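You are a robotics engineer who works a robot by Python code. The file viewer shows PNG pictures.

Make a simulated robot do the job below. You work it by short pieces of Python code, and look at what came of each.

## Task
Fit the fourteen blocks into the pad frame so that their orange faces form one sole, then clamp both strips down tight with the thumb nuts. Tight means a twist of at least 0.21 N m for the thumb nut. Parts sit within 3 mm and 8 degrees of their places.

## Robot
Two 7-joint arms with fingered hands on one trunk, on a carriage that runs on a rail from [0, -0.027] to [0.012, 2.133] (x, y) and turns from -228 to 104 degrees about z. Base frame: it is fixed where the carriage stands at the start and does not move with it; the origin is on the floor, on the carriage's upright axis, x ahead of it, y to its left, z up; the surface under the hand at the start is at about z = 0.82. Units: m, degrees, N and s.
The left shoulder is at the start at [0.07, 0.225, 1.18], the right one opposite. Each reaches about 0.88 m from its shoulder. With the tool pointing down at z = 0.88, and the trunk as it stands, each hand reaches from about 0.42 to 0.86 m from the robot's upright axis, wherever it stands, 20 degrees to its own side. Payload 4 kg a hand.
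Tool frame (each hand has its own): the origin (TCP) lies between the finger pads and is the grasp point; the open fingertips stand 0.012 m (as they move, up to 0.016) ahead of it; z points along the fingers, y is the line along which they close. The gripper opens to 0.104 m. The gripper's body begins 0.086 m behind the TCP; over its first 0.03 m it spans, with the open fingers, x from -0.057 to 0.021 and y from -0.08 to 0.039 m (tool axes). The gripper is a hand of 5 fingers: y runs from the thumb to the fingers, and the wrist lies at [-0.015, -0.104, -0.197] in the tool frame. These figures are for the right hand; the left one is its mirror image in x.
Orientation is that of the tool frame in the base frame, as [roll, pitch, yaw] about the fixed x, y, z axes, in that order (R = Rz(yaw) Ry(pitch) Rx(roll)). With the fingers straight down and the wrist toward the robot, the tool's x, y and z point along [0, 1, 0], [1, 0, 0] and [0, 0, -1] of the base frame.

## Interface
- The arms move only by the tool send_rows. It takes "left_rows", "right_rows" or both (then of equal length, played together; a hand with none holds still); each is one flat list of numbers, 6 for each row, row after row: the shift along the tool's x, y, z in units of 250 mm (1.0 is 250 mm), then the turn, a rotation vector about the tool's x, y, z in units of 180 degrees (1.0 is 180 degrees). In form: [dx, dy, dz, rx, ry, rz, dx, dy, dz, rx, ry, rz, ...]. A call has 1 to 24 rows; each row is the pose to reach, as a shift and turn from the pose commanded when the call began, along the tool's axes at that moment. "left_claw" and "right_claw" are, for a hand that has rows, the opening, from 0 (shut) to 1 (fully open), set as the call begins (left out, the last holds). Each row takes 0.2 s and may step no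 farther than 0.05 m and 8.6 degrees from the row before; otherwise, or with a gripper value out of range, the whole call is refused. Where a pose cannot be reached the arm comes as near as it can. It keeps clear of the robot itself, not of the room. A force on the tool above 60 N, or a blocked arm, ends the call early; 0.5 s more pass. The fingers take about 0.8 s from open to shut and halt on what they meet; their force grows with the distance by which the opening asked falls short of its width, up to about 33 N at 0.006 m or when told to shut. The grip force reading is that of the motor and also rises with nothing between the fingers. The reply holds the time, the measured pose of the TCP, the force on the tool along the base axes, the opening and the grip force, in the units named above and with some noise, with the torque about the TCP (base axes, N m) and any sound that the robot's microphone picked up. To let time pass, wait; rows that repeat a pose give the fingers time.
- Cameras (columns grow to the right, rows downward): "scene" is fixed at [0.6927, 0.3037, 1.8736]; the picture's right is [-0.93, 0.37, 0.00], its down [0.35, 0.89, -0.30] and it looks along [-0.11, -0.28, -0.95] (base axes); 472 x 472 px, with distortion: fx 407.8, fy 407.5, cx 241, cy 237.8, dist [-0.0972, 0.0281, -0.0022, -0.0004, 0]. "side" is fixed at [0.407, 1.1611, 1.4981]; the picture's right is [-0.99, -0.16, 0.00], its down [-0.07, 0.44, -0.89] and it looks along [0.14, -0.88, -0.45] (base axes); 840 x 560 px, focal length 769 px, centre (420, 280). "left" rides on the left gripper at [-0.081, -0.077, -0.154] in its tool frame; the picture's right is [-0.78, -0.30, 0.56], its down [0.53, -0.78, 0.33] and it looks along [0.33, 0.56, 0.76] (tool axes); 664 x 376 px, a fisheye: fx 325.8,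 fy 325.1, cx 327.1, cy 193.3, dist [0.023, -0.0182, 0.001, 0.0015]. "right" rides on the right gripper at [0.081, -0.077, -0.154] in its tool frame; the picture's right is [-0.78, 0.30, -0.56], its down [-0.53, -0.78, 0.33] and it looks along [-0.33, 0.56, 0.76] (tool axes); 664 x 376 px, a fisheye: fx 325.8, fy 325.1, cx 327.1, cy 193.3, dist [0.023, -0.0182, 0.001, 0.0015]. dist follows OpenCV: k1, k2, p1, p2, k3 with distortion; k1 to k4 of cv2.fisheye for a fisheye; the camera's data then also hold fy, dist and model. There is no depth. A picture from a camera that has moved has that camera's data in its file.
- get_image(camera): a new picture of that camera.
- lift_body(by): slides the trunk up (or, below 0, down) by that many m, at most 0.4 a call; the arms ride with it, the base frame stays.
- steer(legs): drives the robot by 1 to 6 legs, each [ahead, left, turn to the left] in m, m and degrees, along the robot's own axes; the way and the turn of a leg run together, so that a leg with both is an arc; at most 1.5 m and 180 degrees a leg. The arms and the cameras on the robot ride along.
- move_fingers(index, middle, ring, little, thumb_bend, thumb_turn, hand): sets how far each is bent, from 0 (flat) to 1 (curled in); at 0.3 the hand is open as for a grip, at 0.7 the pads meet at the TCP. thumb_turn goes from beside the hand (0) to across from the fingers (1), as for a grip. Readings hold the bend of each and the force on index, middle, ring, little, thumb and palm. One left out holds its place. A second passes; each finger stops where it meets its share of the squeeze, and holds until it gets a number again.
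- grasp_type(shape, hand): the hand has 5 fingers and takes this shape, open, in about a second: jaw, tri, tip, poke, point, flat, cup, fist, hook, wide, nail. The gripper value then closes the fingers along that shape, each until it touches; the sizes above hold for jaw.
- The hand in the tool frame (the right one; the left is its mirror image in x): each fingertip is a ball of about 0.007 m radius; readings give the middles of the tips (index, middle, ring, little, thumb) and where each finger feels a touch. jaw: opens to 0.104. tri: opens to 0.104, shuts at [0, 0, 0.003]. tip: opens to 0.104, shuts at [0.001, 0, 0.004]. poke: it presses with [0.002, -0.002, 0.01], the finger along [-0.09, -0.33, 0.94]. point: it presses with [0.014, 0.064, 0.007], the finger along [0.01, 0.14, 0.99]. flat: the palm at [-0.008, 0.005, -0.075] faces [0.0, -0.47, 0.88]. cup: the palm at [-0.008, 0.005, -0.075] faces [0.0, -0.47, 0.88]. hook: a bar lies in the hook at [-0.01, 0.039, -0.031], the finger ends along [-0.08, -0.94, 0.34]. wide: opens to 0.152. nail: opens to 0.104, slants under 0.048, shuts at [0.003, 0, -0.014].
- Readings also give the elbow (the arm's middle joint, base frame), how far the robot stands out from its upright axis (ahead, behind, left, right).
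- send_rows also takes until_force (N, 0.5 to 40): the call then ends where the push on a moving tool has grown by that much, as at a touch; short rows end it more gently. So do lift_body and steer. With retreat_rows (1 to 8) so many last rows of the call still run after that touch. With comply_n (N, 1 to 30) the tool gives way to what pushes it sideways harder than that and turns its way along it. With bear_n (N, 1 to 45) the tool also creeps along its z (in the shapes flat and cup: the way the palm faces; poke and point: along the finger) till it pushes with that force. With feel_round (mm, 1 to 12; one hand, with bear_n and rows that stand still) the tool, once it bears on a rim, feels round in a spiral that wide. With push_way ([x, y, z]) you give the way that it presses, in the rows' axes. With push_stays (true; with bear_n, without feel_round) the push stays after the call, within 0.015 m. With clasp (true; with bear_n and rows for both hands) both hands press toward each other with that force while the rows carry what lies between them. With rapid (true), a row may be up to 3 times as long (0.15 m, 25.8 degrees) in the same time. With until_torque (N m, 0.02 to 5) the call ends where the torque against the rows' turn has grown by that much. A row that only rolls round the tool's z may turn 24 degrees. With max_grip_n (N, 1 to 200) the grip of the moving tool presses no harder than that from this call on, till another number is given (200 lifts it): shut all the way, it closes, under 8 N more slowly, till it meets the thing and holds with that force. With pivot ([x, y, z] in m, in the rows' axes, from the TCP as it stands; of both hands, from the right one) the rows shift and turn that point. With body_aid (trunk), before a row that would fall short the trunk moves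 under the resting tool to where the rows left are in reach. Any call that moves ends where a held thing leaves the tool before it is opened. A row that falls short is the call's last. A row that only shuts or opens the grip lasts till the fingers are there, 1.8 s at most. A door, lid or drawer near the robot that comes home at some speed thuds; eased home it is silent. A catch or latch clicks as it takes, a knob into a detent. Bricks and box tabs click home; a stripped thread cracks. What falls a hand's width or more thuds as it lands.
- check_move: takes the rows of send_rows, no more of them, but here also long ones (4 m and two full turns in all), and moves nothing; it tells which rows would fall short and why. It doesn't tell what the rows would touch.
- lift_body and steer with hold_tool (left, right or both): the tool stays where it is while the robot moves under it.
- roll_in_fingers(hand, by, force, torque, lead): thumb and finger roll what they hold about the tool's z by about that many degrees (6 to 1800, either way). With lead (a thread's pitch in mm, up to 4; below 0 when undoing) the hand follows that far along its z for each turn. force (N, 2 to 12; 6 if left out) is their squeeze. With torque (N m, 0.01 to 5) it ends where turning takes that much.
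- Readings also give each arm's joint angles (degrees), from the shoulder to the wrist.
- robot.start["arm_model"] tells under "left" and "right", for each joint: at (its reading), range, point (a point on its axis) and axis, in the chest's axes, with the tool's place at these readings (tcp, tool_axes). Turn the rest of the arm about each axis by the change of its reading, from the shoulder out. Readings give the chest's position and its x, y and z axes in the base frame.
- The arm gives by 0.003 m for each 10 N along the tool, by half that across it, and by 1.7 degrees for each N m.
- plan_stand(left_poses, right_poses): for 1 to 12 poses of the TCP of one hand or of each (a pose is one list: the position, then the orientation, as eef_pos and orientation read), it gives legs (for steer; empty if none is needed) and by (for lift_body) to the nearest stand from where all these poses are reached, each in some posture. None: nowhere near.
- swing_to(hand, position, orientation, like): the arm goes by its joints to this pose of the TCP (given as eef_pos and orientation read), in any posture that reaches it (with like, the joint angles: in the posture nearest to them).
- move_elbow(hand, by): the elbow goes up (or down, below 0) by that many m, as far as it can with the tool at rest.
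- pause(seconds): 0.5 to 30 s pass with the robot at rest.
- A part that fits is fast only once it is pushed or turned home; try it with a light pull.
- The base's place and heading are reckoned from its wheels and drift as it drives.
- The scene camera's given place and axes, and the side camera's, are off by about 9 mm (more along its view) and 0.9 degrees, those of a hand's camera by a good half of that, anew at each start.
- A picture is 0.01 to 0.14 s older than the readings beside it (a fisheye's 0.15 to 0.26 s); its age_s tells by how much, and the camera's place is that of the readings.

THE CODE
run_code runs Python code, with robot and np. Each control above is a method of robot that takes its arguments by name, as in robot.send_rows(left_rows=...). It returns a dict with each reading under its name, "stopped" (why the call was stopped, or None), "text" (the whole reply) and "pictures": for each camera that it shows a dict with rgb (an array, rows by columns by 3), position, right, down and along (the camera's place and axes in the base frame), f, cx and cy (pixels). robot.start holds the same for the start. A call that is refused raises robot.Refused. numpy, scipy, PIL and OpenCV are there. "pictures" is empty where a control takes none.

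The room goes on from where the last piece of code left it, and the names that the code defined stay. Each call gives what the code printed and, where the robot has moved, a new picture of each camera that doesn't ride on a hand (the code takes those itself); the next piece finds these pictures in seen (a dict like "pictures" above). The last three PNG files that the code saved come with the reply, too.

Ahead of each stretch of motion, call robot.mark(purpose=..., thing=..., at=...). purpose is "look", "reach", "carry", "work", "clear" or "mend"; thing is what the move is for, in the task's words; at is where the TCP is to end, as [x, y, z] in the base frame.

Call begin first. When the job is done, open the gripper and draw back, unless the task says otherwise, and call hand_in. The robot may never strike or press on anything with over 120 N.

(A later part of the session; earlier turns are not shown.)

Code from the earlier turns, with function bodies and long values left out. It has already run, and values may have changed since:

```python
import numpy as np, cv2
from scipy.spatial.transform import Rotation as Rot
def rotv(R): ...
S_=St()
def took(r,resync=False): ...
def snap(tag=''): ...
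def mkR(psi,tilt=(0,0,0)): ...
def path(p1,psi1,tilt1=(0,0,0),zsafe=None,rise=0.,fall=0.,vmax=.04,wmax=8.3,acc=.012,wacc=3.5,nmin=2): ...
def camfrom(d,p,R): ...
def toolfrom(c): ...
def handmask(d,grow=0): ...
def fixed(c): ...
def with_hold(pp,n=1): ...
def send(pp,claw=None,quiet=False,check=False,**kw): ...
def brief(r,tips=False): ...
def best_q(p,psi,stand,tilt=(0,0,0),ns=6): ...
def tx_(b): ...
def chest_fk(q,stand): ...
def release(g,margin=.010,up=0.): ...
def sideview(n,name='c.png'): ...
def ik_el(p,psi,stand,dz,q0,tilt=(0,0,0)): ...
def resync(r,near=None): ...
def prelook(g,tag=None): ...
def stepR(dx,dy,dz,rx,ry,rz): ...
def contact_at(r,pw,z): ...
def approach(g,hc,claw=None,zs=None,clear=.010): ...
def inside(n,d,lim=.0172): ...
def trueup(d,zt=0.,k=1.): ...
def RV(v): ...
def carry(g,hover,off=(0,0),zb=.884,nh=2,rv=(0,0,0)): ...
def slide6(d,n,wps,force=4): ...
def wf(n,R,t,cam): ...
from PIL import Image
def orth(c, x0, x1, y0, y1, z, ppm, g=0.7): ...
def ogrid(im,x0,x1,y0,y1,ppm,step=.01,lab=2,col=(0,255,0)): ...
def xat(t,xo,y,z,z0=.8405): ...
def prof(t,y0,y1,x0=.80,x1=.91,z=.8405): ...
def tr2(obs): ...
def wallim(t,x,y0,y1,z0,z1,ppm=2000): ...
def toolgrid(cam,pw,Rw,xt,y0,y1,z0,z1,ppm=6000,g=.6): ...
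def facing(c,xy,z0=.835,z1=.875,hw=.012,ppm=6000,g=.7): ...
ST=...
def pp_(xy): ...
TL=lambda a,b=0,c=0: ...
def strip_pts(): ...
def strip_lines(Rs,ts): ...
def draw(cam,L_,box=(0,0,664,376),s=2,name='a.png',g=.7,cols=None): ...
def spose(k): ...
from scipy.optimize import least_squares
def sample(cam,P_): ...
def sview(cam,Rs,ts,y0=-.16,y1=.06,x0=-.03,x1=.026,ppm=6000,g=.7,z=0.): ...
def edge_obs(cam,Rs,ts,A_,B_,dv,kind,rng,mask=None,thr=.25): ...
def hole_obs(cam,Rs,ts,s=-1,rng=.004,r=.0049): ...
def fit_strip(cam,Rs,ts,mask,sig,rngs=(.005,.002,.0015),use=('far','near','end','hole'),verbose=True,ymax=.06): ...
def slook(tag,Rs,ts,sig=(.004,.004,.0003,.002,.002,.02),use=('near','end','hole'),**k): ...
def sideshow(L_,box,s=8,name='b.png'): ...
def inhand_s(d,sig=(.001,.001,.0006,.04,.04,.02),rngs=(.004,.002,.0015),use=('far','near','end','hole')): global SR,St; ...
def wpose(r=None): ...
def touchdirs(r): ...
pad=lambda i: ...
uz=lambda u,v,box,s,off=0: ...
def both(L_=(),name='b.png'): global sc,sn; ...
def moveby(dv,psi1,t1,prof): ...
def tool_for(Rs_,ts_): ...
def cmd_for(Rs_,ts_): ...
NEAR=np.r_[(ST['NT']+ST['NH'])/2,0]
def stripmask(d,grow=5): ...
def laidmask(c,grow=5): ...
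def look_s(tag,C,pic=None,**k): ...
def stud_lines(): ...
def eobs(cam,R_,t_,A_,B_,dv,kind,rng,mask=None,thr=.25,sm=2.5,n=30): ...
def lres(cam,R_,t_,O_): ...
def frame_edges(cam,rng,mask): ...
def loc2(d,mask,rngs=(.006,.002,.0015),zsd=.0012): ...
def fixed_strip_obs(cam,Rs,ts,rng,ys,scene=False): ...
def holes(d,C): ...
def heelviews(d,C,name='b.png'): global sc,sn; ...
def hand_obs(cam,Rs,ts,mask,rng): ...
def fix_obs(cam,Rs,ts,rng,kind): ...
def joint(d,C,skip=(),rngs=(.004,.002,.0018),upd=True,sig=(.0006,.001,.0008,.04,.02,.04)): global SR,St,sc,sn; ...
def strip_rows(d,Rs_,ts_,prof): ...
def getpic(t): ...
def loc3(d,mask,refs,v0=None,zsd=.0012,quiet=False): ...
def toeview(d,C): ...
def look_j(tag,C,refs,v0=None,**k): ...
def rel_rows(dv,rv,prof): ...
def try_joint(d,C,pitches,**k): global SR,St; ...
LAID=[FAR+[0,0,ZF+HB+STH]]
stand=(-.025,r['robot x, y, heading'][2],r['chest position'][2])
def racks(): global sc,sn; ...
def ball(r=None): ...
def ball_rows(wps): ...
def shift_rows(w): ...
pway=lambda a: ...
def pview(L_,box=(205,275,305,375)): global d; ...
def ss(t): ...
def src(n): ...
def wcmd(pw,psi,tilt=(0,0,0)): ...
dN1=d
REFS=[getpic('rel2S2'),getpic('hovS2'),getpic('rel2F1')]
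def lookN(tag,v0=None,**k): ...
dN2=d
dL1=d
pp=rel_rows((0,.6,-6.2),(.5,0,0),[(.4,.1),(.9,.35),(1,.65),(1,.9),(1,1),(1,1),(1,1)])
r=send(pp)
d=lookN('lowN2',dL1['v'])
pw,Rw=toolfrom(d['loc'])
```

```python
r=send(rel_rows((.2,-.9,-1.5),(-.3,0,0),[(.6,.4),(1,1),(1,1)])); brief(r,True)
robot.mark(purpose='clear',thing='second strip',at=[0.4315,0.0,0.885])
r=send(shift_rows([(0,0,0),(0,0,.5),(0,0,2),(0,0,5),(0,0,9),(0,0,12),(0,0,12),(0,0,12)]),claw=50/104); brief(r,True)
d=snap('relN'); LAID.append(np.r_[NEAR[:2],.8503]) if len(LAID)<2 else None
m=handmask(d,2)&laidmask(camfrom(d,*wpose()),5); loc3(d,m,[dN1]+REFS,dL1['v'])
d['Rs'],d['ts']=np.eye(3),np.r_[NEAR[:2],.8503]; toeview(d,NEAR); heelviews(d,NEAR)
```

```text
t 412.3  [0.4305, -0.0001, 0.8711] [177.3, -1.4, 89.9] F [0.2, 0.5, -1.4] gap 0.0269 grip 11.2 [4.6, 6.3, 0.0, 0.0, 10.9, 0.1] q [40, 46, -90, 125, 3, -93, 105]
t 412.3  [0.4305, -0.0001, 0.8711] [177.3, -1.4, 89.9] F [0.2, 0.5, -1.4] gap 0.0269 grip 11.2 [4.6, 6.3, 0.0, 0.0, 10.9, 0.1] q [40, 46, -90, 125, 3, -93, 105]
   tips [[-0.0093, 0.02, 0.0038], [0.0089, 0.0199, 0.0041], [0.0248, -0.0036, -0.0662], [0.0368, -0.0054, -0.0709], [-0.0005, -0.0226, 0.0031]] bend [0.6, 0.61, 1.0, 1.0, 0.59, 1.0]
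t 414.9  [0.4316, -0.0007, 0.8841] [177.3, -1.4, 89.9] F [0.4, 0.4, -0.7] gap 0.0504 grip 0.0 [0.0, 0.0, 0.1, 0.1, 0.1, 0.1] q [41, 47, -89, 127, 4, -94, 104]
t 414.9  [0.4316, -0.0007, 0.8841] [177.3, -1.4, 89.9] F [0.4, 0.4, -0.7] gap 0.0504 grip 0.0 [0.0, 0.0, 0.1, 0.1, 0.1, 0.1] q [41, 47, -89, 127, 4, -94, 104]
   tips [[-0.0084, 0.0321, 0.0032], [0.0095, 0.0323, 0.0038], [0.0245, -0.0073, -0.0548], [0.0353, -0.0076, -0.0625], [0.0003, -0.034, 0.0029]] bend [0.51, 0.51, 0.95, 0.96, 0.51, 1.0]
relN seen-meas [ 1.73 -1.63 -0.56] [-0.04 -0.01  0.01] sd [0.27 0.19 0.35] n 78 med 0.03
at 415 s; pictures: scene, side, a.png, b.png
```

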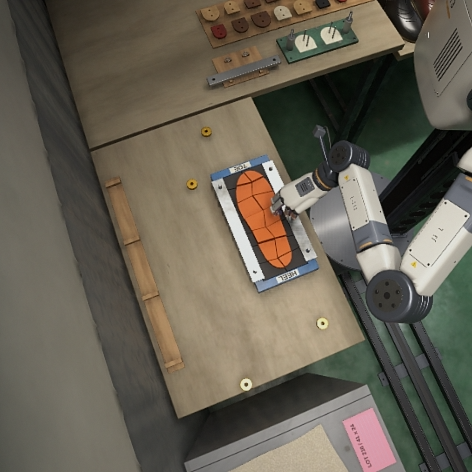

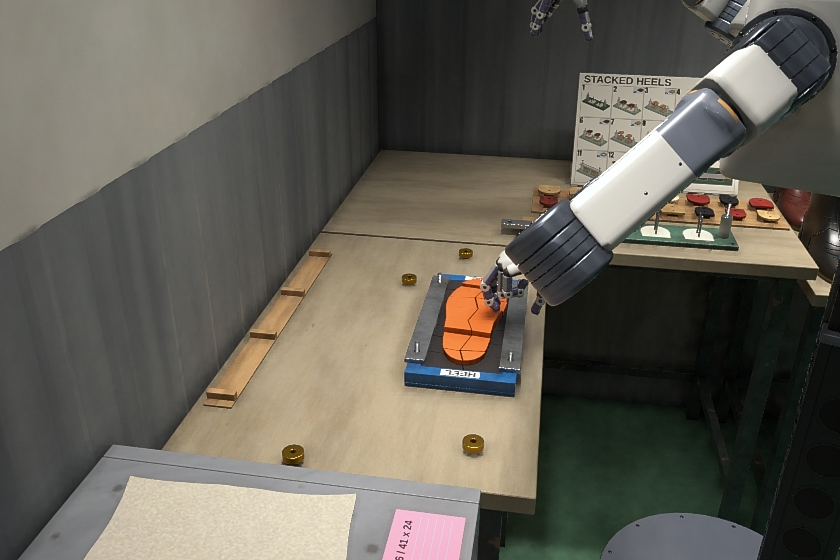

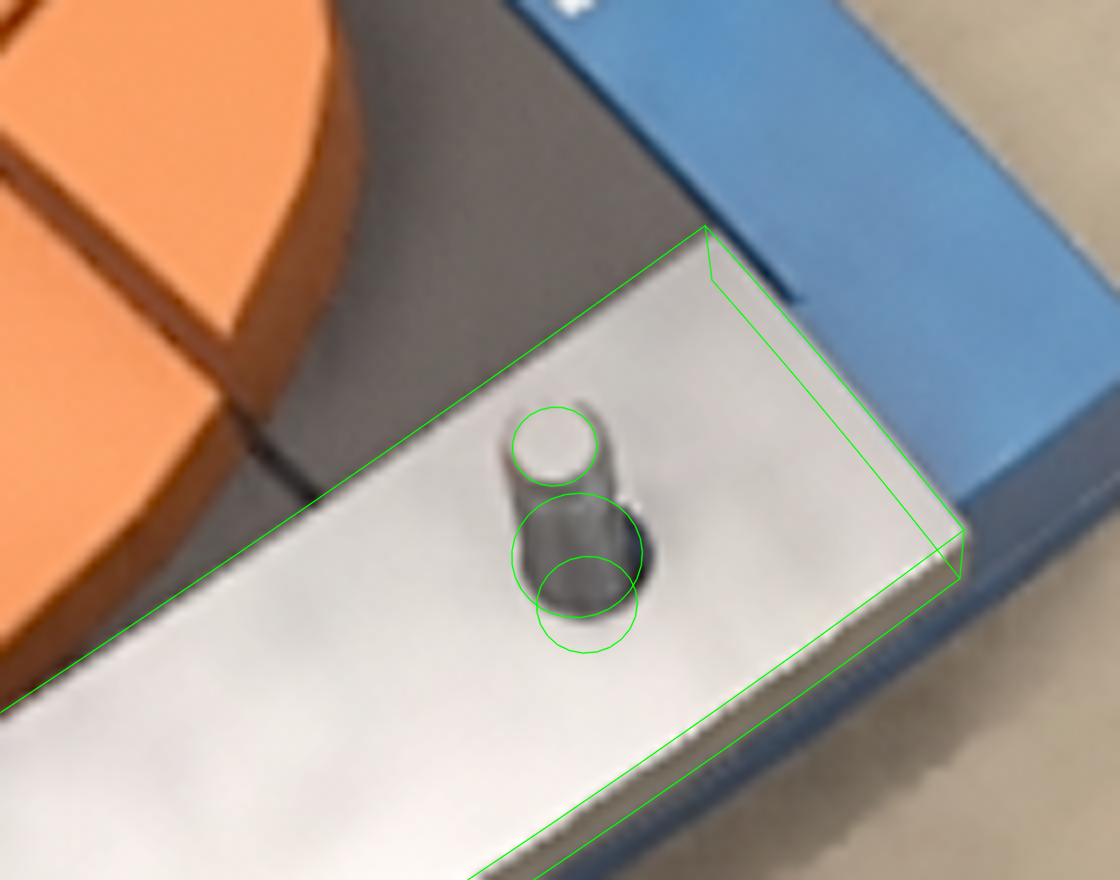

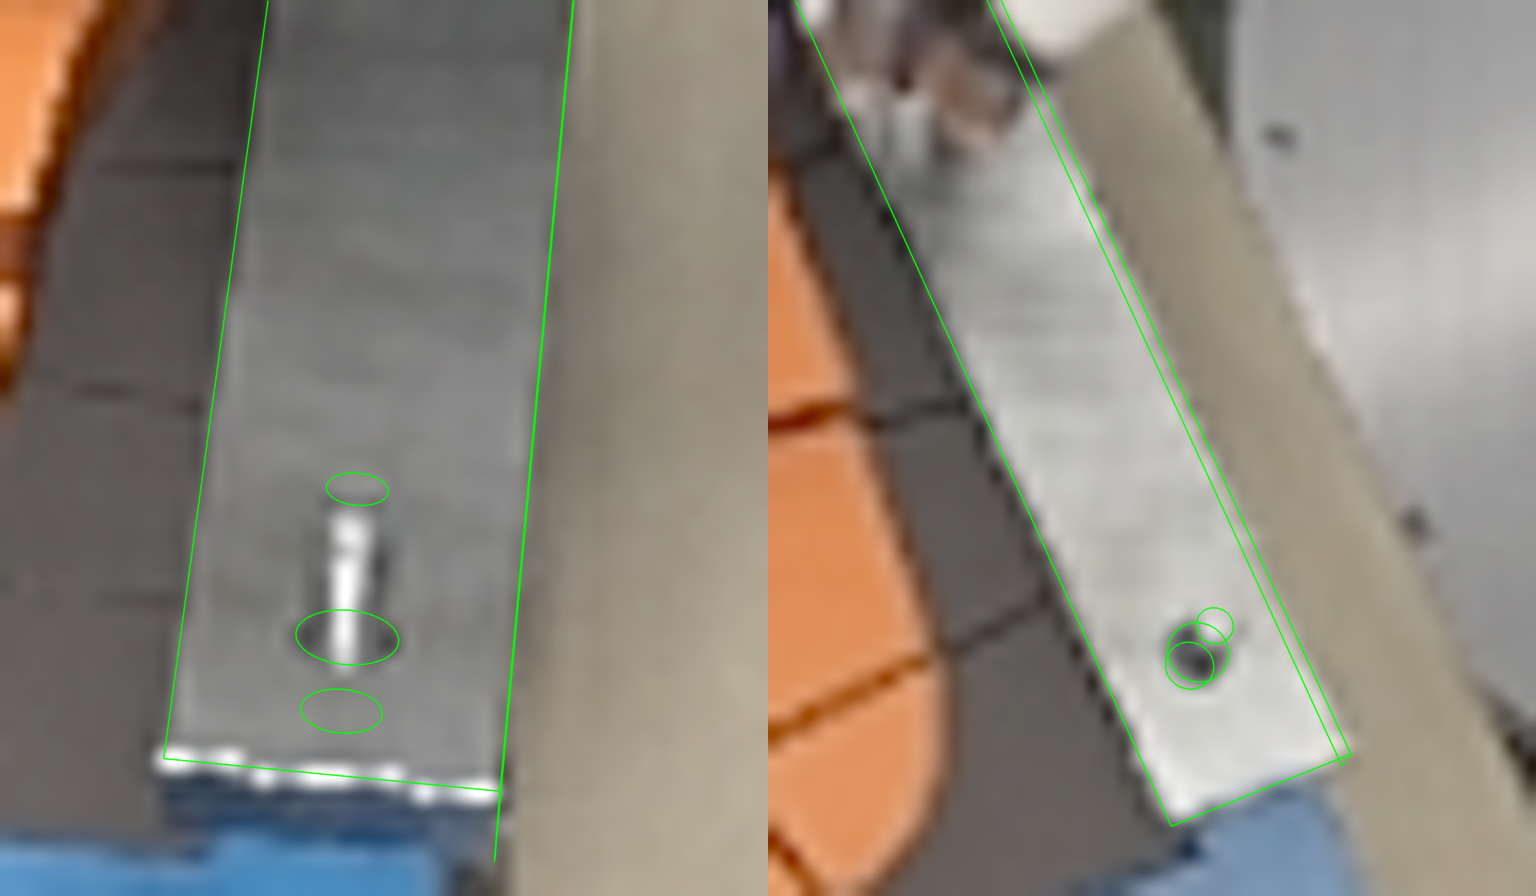

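```python
print(S_.r['text'][-900:][:400])
NUT=dict(nA=(.706,.3767),nB=(.4708,.312),nC=(.6472,-.1716),nD=(.552,-.314))
for nm,xy,z in [(k,v,.83) for k,v in NUT.items()]+[(k,v,.87) for k,v in ST.items()]:
    print(nm,[(psi,)+tuple(best_q(np.r_[xy,z],psi,stand,ns=4)[::2]) for psi in (30,0,-30,-60,-90)])
sn=fixed('scene'); sc=fixed('side')
ims=[]
for k,(x,y) in NUT.items():
    ims.append(np.vstack([ogrid(orth(c_,x-.03,x+.03,y-.03,y+.03,.831,6000),x-.03,x+.03,y-.03,y+.03,6000)[:359,:359] for c_ in (sn,sc)]))
Image.fromarray(np.hstack(ims)).save('a.png')
Image.fromarray(ogrid(orth(sn,.39,.63,-.19,.19,.857,3500),.39,.63,-.19,.19,3500)).save('b.png')
c_=d['loc']; u,v=c_.proj(np.array([[.6472,-.1716,.825]]))[0].round().astype(int); _=draw(c_,[],(u-30,max(0,v-25),u+30,max(0,v-25)+50),14,'c.png')
```

```text
.5138, 1.2489]
right_orientation: [180.0, -0.1, 68.9]
right_contact_force: [0.0, 1.0, 0.5]
right_mean force: [-0.55, 0.36, 0.35]
right_moment: [0.0, -0.01, -0.04]
right_finger_gap: 0.1036
right_grasp_force: 0.0
right_shape: jaw
right_bend: [0.3, 0.3, 0.3, 0.3, 0.3, 0.97]
right_finger forces: [0.1, 0.0, 0.0, 0.0, 0.0, 0.0]
right_fingertips: [[0.0058, 0.0578, 0.0029], [-0.011, 0.0593, 0.0034], [-0.0
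nA [(30, 49, 's'), (0, 19, 's'), (-30, 39, 's'), (-60, -1), (-90, -1)]
nB [(30, 27, 4), (0, 31, 4), (-30, 12, 's'), (-60, -1), (-90, 30, 5)]
nC [(30, 27, 2), (0, 38, 2), (-30, 45, 2), (-60, 39, 's'), (-90, 39, 4)]
nD [(30, -1), (0, 15, 2), (-30, 25, 2), (-60, 29, 2), (-90, 25, 2)]
FH [(30, 34, 6), (0, 34, 4), (-30, 37, 's'), (-60, 30, 's'), (-90, 54, 's')]
FT [(30, 27, 6), (0, 37, 6), (-30, 50, 4), (-60, 50, 's'), (-90, 47, 's')]
NT [(30, 12, 6), (0, 18, 6), (-30, 28, 4), (-60, 30, 4), (-90, 37, 4)]
NH [(30, 14, 4), (0, 12, 4), (-30, 15, 4), (-60, 19, 's'), (-90, 28, 's')]
at 415 s; pictures: a.png, b.png, c.png
```

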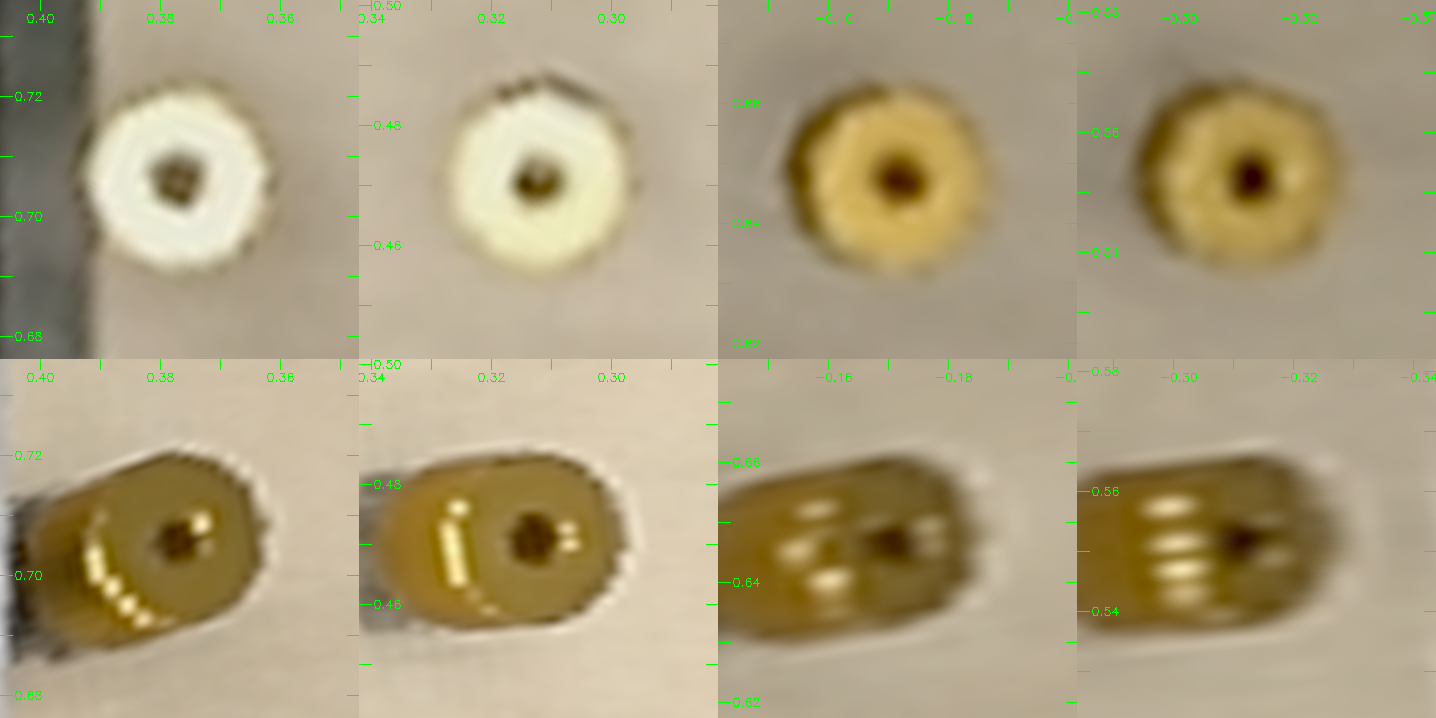

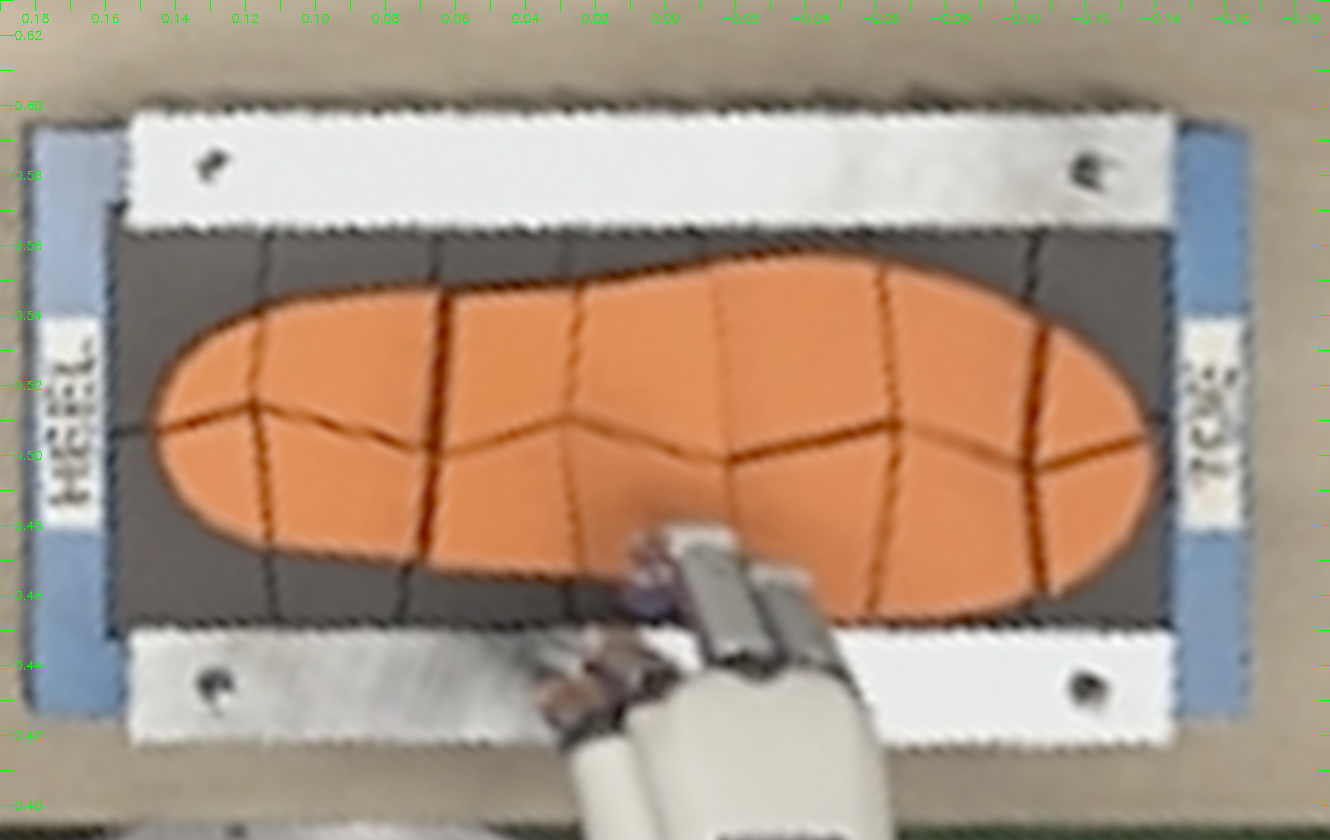

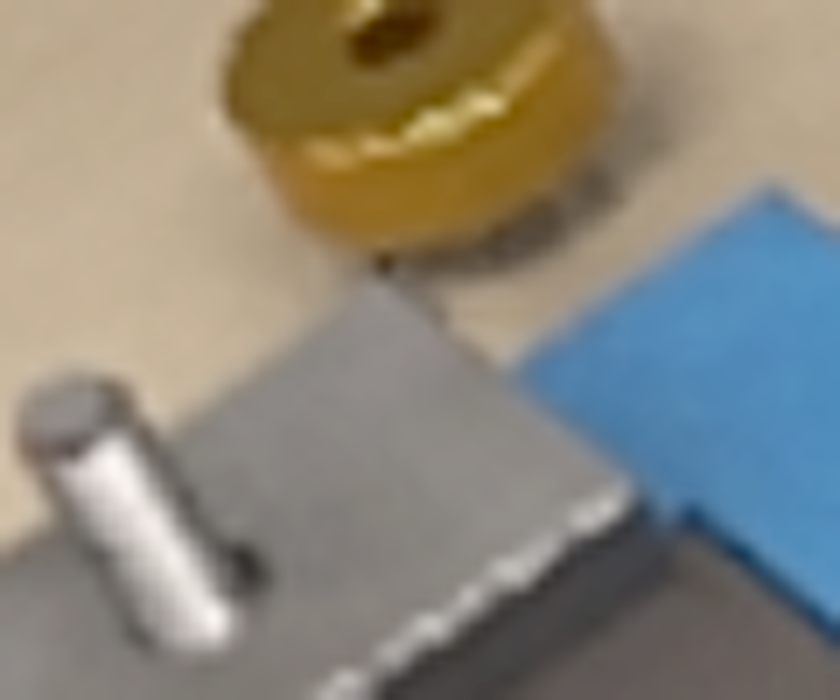

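```python
robot.mark(purpose='reach',thing='thumb nut',at=[0.647,-0.175,0.859])
r=took(robot.grasp_type(shape='tip',hand='left')); brief(r,True)
p,ps,t=wcmd([.6472,-.1716,.856],-30)
pp=with_hold(path(p,ps,t,zsafe=.905),2)
r=send(pp,claw=44/104,check=True); brief(r,True)
d=snap('preC'); c=d['c0']=camfrom(d,*wpose())
def nut_lines(t,R=np.eye(3),ph=0):
    th=np.radians(np.arange(0,361,30)+ph); t2=np.linspace(0,6.3,30)
    return [np.c_[.015*np.cos(th),.015*np.sin(th),0*th+z]@R.T+t for z in (0,-.011)]+[np.c_[.004*np.cos(t2),.004*np.sin(t2),0*t2]@R.T+t]
_=draw(c,nut_lines(np.array([.6472,-.1716,.831]))+stud_lines(),(0,0,664,376),2,'a.png')
u,v=c.proj(np.array([[.6472,-.1716,.826]]))[0].round().astype(int); _=draw(c,[],(u-45,v-45,u+45,v+45),10,'b.png')
```

```text
t 415.8  [0.4317, -0.0006, 0.8841] [177.3, -1.4, 89.9] F [-0.1, -0.2, 1.1] gap 0.0977 grip 0.1 [0.1, 0.0, 0.0, 0.1, 0.0, 0.0] q [41, 47, -89, 127, 4, -94, 104]
   tips [[-0.0008, 0.0588, 0.0023], [0.0092, -0.0029, -0.0446], [0.0245, -0.0073, -0.0548], [0.0353, -0.0076, -0.0625], [0.0, -0.0588, 0.0027]] bend [0.3, 0.92, 0.95, 0.96, 0.35, 0.97]
t 419.1  [0.6477, -0.1774, 0.858] [-179.7, -0.2, 60.0] F [0.7, 0.0, 0.4] gap 0.0441 grip 0.0 [0.0, 0.1, 0.0, 0.0, 0.1, 0.1] q [60, 23, -86, 70, 34, -49, 57]
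t 419.1  [0.6477, -0.1774, 0.858] [-179.7, -0.2, 60.0] F [0.7, 0.0, 0.4] gap 0.0441 grip 0.0 [0.0, 0.1, 0.0, 0.0, 0.1, 0.1] q [60, 23, -86, 70, 34, -49, 57]
   tips [[-0.0006, 0.0297, 0.004], [0.0088, -0.0048, -0.047], [0.0245, -0.0073, -0.0548], [0.0353, -0.0076, -0.0625], [-0.0006, -0.0308, 0.0032]] bend [0.53, 0.93, 0.95, 0.96, 0.52, 1.0]
at 419 s; pictures: scene, side, a.png, b.png
```

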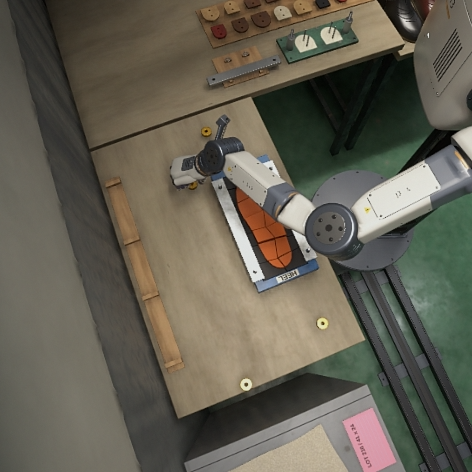

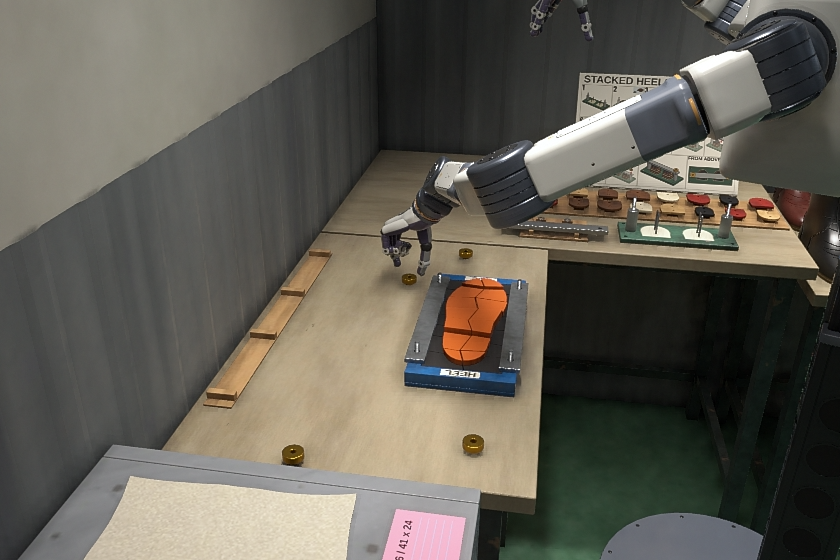

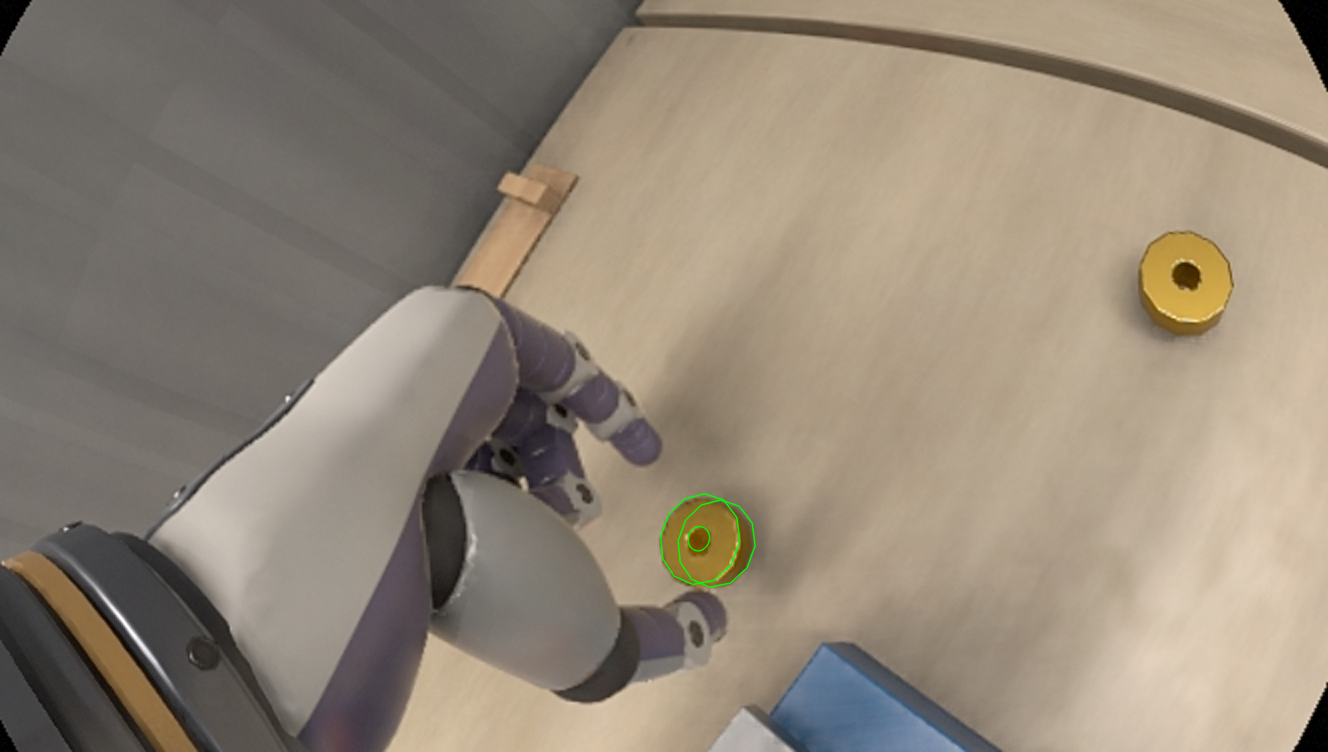

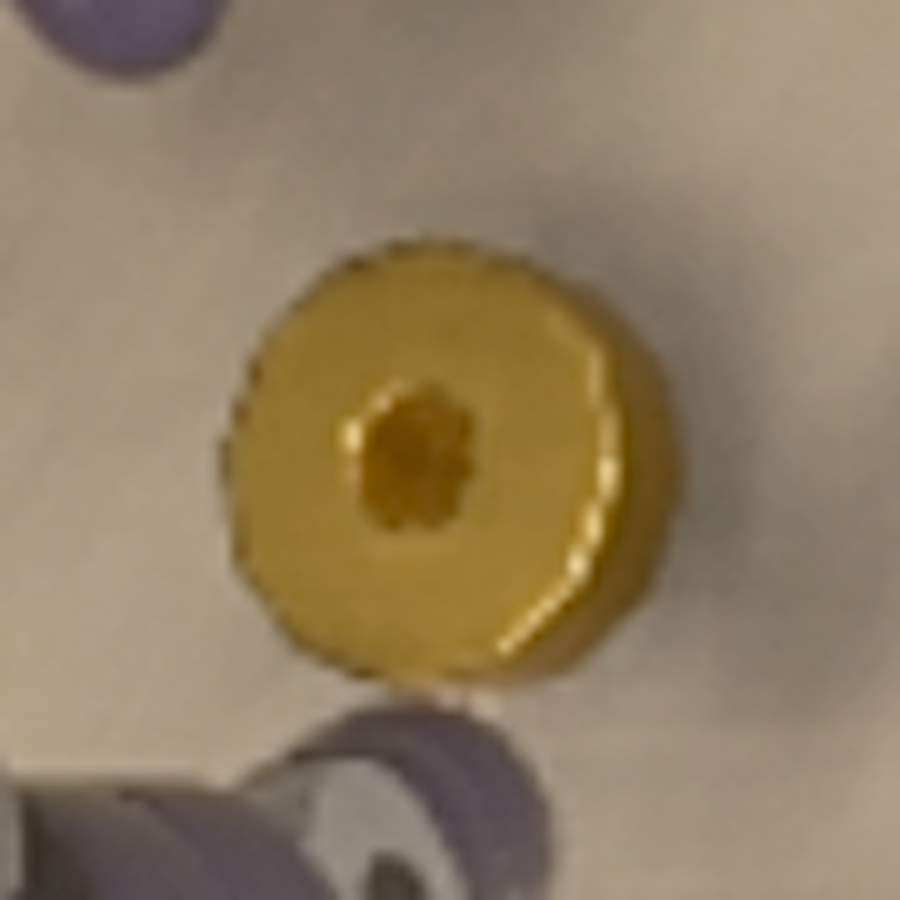

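```python
code='''
from scipy.spatial import ConvexHull
from scipy.ndimage import map_coordinates
NR,NHT=.015,.011
def nut_pts(t,R,ph,rad=None,h=None):
    rad=rad or NR; h=h or NHT; th=np.radians(np.arange(0,360,30)+ph)
    return np.vstack([np.c_[rad*np.cos(th),rad*np.sin(th),0*th+z] for z in (0,-h)])@R.T+t
def yel(img):
    f=img.astype(float); return (f[...,1]-f[...,2])/(f[...,1]+f[...,2]+20)
def imof(c):
    for k in ('rgb','img','im'):
        if hasattr(c,k): return getattr(c,k)
def nut_obs(c,P_,rng=3.,mask=None):
    uv=c.proj(P_); H_=ConvexHull(uv).vertices; img=imof(c); Y=yel(img); Lm=img.astype(float).mean(2); O_=[]; cen=uv.mean(0)
    for a,b in zip(H_,np.roll(H_,-1)):
        e=uv[b]-uv[a]; L=np.linalg.norm(e); n=np.array([e[1],-e[0]])/L
        if n@(uv[a]-cen)<0: n=-n
        for s in np.linspace(0,1,max(2,int(L/3)+1)+2)[1:-1]:
            q=uv[a]+s*e; t=np.arange(-rng-2,rng+2.01,.25); Q=q+t[:,None]*n
            if mask is not None and not mask[np.clip(Q[:,1].round().astype(int),0,375),np.clip(Q[:,0].round().astype(int),0,663)].all(): continue
            y=map_coordinates(Y,Q[:,::-1].T,order=1); g=-np.gradient(gaussian_filter1d(y,2)); k=8+g[8:-8].argmax()
            if y[max(0,k-7)]-y[min(len(y)-1,k+7)]<.15 or y[min(len(y)-1,k+7)]<-.02: continue
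            w=np.clip(g[k-4:k+5],0,None); O_.append((a,b,q+n*(t[k-4:k+5]@w/w.sum())))
    return O_
def hole_px(c,t,R):
    a=np.linspace(-.007,.007,57); X_,Y=np.meshgrid(a,a,indexing='ij'); im,_=sample(c,np.stack([X_,Y,0*X_],-1)@R.T+t); g=im[...,1].astype(float); rr=np.hypot(X_,Y)
    top=np.median(g[(rr>.006)&(rr<.007)]); lo=np.percentile(g[rr<.004],25); m=np.clip((top-g)/(top-lo+1e-6)*1.6-.3,0,1)*(rr<.0065)
    o=np.array([(m*X_).sum(),(m*Y).sum(),0])/m.sum(); return c.proj((R@o+t)[None])[0],o,np.sqrt(m.sum()*(a[1]-a[0])**2/np.pi)
def fit_nut(c,t,R=np.eye(3),ph=0.,sig=(.004,.004,.0004,.002,.002),free=False,mask=None,hole=True,quiet=False,rngs=(5,2.5,1.5,1.5)):
    v=np.r_[np.zeros(5),0,0,0]; pose=lambda v:(t+v[:3],Rot.from_rotvec([v[3],v[4],0]).as_matrix()@R,ph+v[5],NR+v[6],NHT+v[7])
    for it,rng in enumerate(rngs):
        O_=nut_obs(c,nut_pts(*pose(v)),rng,mask); hp,ho,hr=hole_px(c,*pose(v)[:2])
        def f(v):
            uv=c.proj(nut_pts(*pose(v))); r=[]
            for a,b,q in O_: e=uv[b]-uv[a]; r.append((e[0]*(q-uv[a])[1]-e[1]*(q-uv[a])[0])/np.linalg.norm(e))
            r=np.array(r)/.35; r=np.sign(r)*np.sqrt(2*np.log1p(r**2/2)) if it else r*.5
            h=(c.proj(pose(v)[0][None])[0]-hp)/.4 if hole and it else np.zeros(2)
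            return np.r_[r*.7,h,v[:5]/np.array(sig),v[5]/40,v[6]/(.002 if free else .0002),v[7]/(.003 if free else .0002)]
        if it==1:
            best=None
            for p0 in range(-15,15,5):
                v0=v.copy(); v0[5]=p0; O0=O_; O_=nut_obs(c,nut_pts(*pose(v0)),rng,mask); s=least_squares(f,v0,x_scale=[.001]*3+[.02]*2+[5,.001,.001]); sc_=s.cost/len(O_)
                if best is None or sc_<best[0]: best=(sc_,s.x)
            v=best[1]
        else: s=least_squares(f,v,x_scale=[.001]*3+[.02]*2+[5,.001,.001]); v=s.x
    sd=np.sqrt(np.diag(np.linalg.inv(s.jac.T@s.jac))); t_,R_,ph_,rad,h=pose(v)
    if not quiet: print('   nut',t_.round(4),'moved',(v[:3]*1000).round(2),'tilt',np.degrees(rotv(R_))[:2].round(1),'corner at',round(ph_%30,1),'r,h',round(rad*1000,2),round(h*1000,2),'sd',(sd[:3]*1000).round(2),np.degrees(sd[3:5]).round(1),sd[5].round(1),'n',len(O_),'hole',(ho[:2]*1000).round(2),round(hr*1000,2))
    return t_,R_,ph_
def nut_show(c,t,R,ph,name='b.png',s=10,extra=[],w=45):
    u,v=c.proj((t-[0,0,.005])[None])[0].round().astype(int); P_=nut_pts(t,R,ph); t2=np.linspace(0,6.3,30)
    L_=[np.vstack([P_[:12],P_[:1]]),np.vstack([P_[12:],P_[12:13]]),np.c_[.004*np.cos(t2),.004*np.sin(t2),0*t2]@R.T+t]
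    return draw(c,L_+extra,(u-w,v-w,u+w,v+w),s,name)
'''
open('lib20.py','w').write(code)
from scipy.ndimage import gaussian_filter1d
exec(code); print(vars(c).keys())
nC=fit_nut(c,np.array([.6472,-.1716,.831]),free=True)
nD_=fit_nut(c,np.array([.552,-.314,.831]),free=True)
Image.fromarray(np.hstack([nut_show(c,*nC,name=None,s=9,w=40),nut_show(c,*nD_,name=None,s=9,w=40)])).save('b.png')
pw,Rw=wpose(); print(pw,Rw.T@(nC[0]-pw))
```

```text
dict_keys(['img', 'pos', 'R', 'fx', 'fy', 'cx', 'cy', 'model', 'd'])
   nut [ 0.6467 -0.1707  0.831 ] moved [-0.54  0.88 -0.  ] tilt [ 0. -0.] corner at 1.9 r,h 14.66 9.57 sd [0.28 0.12 0.4 ] [0.1 0.1] 2.0 n 54 hole [-0.42 -0.15] 4.36
   nut [ 0.5507 -0.3133  0.831 ] moved [-1.28  0.73 -0.01] tilt [-0.  0.] corner at 10.6 r,h 15.04 9.1 sd [0.07 0.26 0.4 ] [0.1 0.1] 1.5 n 60 hole [0.04 0.27] 4.49
[ 0.6481 -0.1735  0.8535] [ 0.0016 -0.0025  0.0225]
at 419 s; pictures: b.png
```

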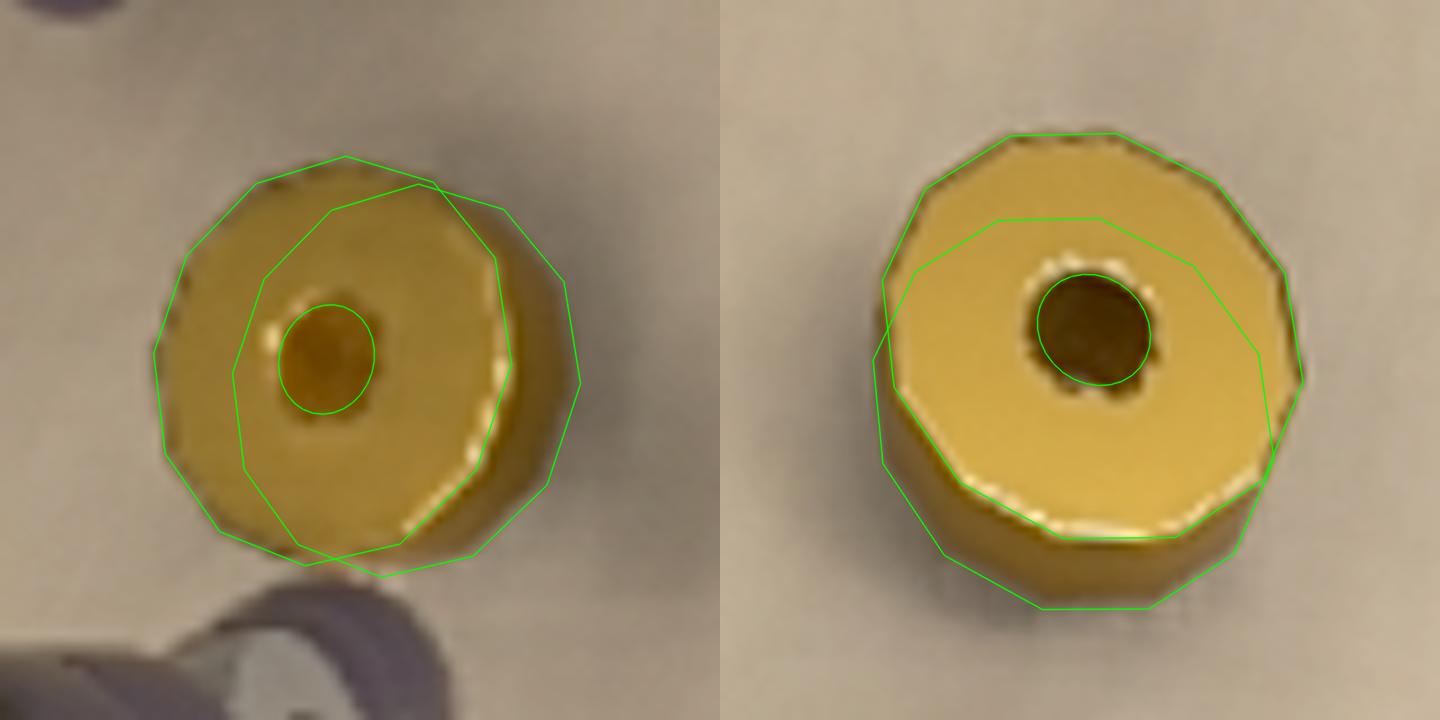

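```python
NHT=.0097; NR=.0149
GN=np.array([-.0006,-.0005,-.0014])   # nut's top centre in the tool frame when gripped
def to_rows(pw,Rw,pt,Rt,prof):
    dv=pt-pw; rv=rotv(Rt@Rw.T); print('   move',(dv*1000).round(1),np.degrees(rv).round(2))
    return rel_rows(dv*1000,np.degrees(rv),prof)
Rt=mkR(-43.1); pt=nC[0]-Rt@GN
robot.mark(purpose='reach',thing='thumb nut',at=[.6467,-.1745,.833])
pp=to_rows(pw,Rw,pt,Rt,[(.25,.08),(.62,.3),(.9,.58),(1,.83),(1,.96),(1,1),(1,1),(1,1)])
r=send(pp); brief(r,True)
d=snap('pre2C'); pw,Rw=wpose(); c=d['c0']=camfrom(d,pw,Rw)
n2=fit_nut(c,*nC,mask=handmask(d,1)); print(pw,(Rw.T@(n2[0]-pw)*1000).round(1))
_=nut_show(c,*n2,w=60,s=8)
_=sideshow([],(375,235,445,300),14,'a.png')
```

```text
move [ -0.7   2.9 -23.9] [ -0.34  -0.12 -13.08]
t 420.8  [0.6449, -0.1729, 0.8323] [-179.8, 0.5, 46.9] F [0.0, 0.6, -0.5] gap 0.0441 grip 0.0 [0.0, 0.0, 0.0, 0.0, 0.1, 0.0] q [59, 24, -89, 65, 45, -36, 38]
t 420.8  [0.6449, -0.1729, 0.8323] [-179.8, 0.5, 46.9] F [0.0, 0.6, -0.5] gap 0.0441 grip 0.0 [0.0, 0.0, 0.0, 0.0, 0.1, 0.0] q [59, 24, -89, 65, 45, -36, 38]
   tips [[-0.0006, 0.0297, 0.004], [0.0088, -0.0048, -0.047], [0.0245, -0.0073, -0.0548], [0.0353, -0.0076, -0.0625], [-0.0006, -0.0308, 0.0032]] bend [0.53, 0.93, 0.95, 0.96, 0.52, 1.0]
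   nut [ 0.6449 -0.17    0.8309] moved [-1.72  0.69 -0.11] tilt [ 0. -0.] corner at 3.8 r,h 14.66 9.67 sd [0.29 0.08 0.39] [0.1 0.1] 1.7 n 54 hole [-0.2  -0.13] 4.18
[ 0.6453 -0.169   0.8278] [-1.   0.4 -3.1]
at 421 s; pictures: scene, side, b.png, a.png
```

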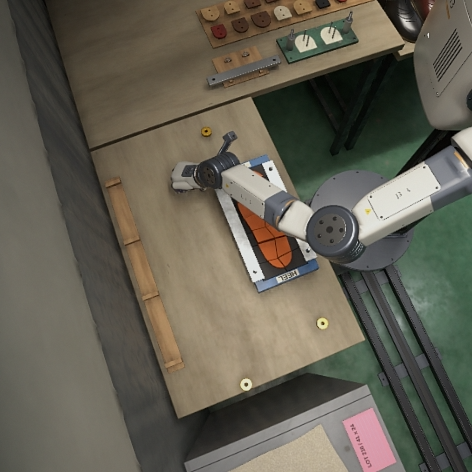

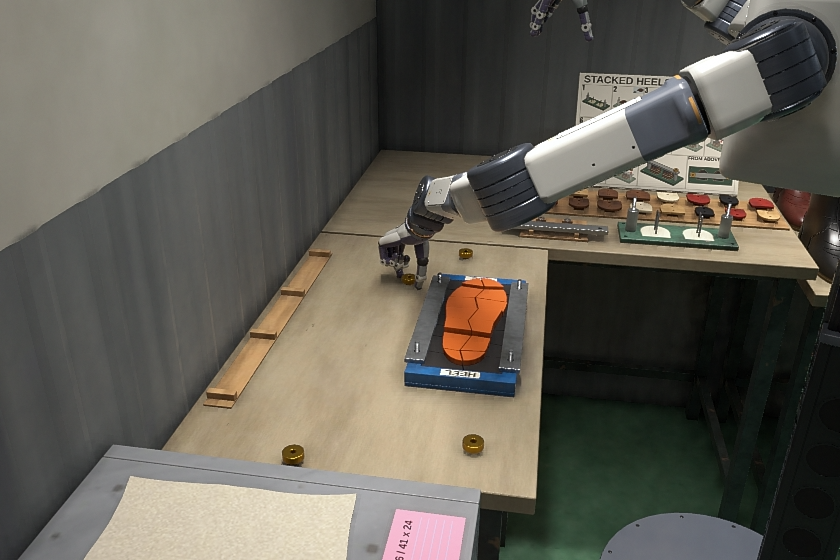

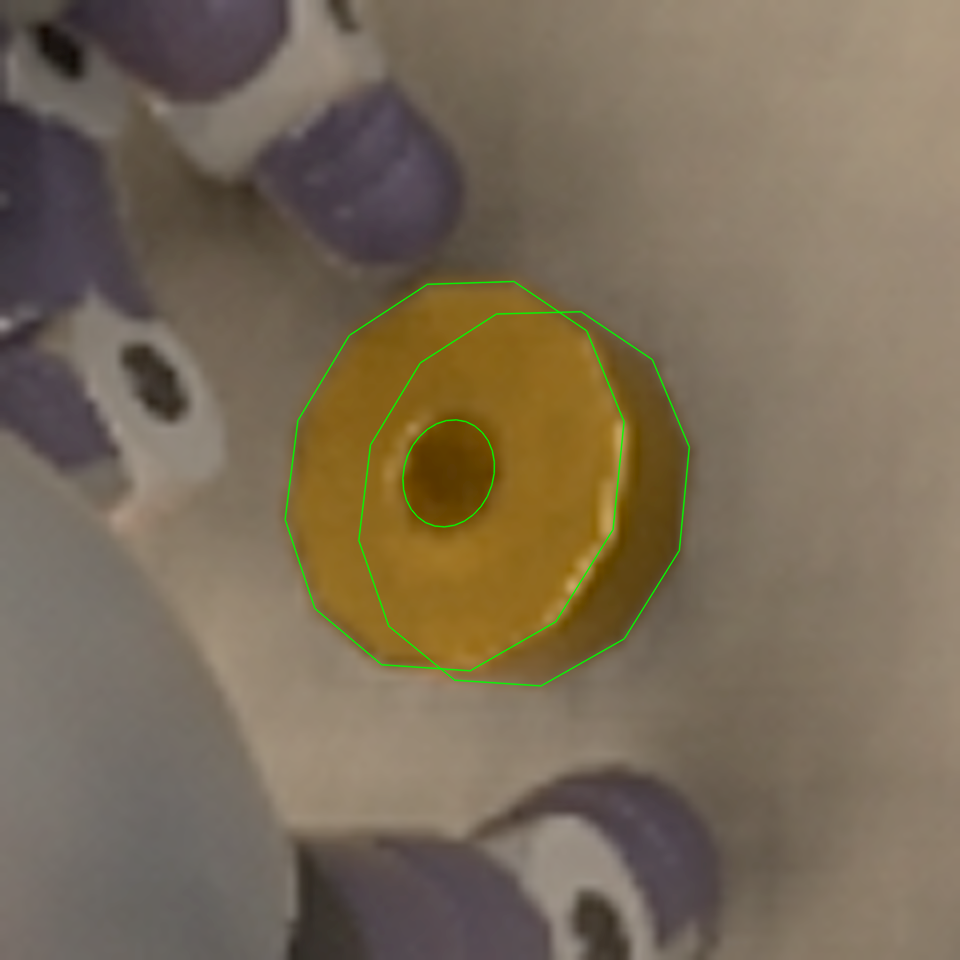

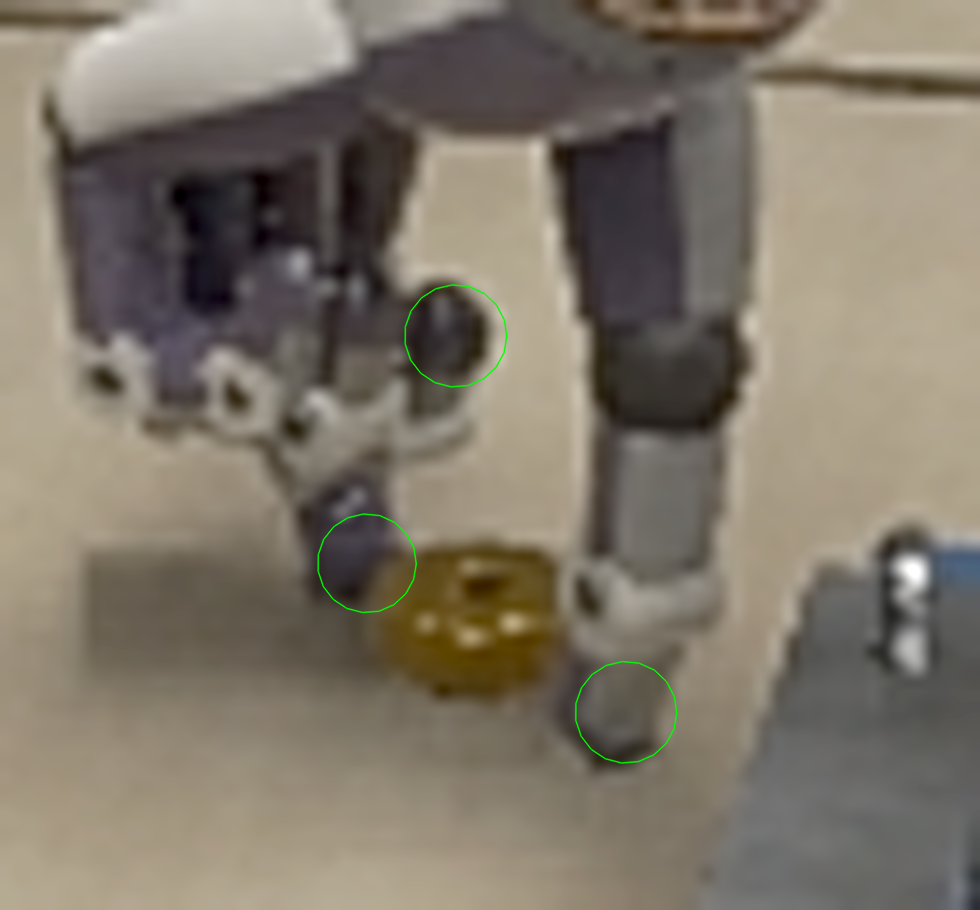

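```python
r=send(shift_rows([(.2,-.3,.6),(.2,-.3,.8),(.2,-.3,.8)]),claw=0,max_grip_n=7); brief(r,True); touchdirs(r)
d=snap('gripC'); pw,Rw=wpose(); c=d['c0']=camfrom(d,pw,Rw)
n3=fit_nut(c,*n2,mask=handmask(d,1)); print(pw,(Rw.T@(n3[0]-pw)*1000).round(1))
_=nut_show(c,*n3,w=60,s=8)
```

```text
t 422.6  [0.6447, -0.1739, 0.8328] [-179.8, 0.5, 46.9] F [0.0, -0.4, -1.3] gap 0.0278 grip 6.7 [5.6, 0.0, 0.0, 0.0, 5.9, 0.0] q [60, 24, -89, 66, 45, -36, 38]
t 422.6  [0.6447, -0.1739, 0.8328] [-179.8, 0.5, 46.9] F [0.0, -0.4, -1.3] gap 0.0278 grip 6.7 [5.6, 0.0, 0.0, 0.0, 5.9, 0.0] q [60, 24, -89, 66, 45, -36, 38]
   tips [[-0.0001, 0.0178, 0.0034], [0.0087, -0.004, -0.0537], [0.0246, -0.0076, -0.0613], [0.0367, -0.0081, -0.0669], [0.0, -0.022, 0.0031]] bend [0.61, 0.97, 0.99, 1.0, 0.59, 1.0]
   finger 0 touch from ball centre (world mm) [-1.4  2.8 -0.4] elev -7.0
   finger 4 touch from ball centre (world mm) [ 4.3 -3.9 -0.6] elev -6.0
   nut [ 0.6441 -0.1681  0.8308] moved [-0.85  1.89 -0.09] tilt [ 0. -0.] corner at 5.0 r,h 14.69 9.68 sd [0.29 0.13 0.39] [0.1 0.1] 2.5 n 27 hole [-0.16 -0.22] 4.15
[ 0.6451 -0.17    0.8283] [ 0.7 -2.  -2.5]
at 423 s; pictures: scene, side, b.png
```

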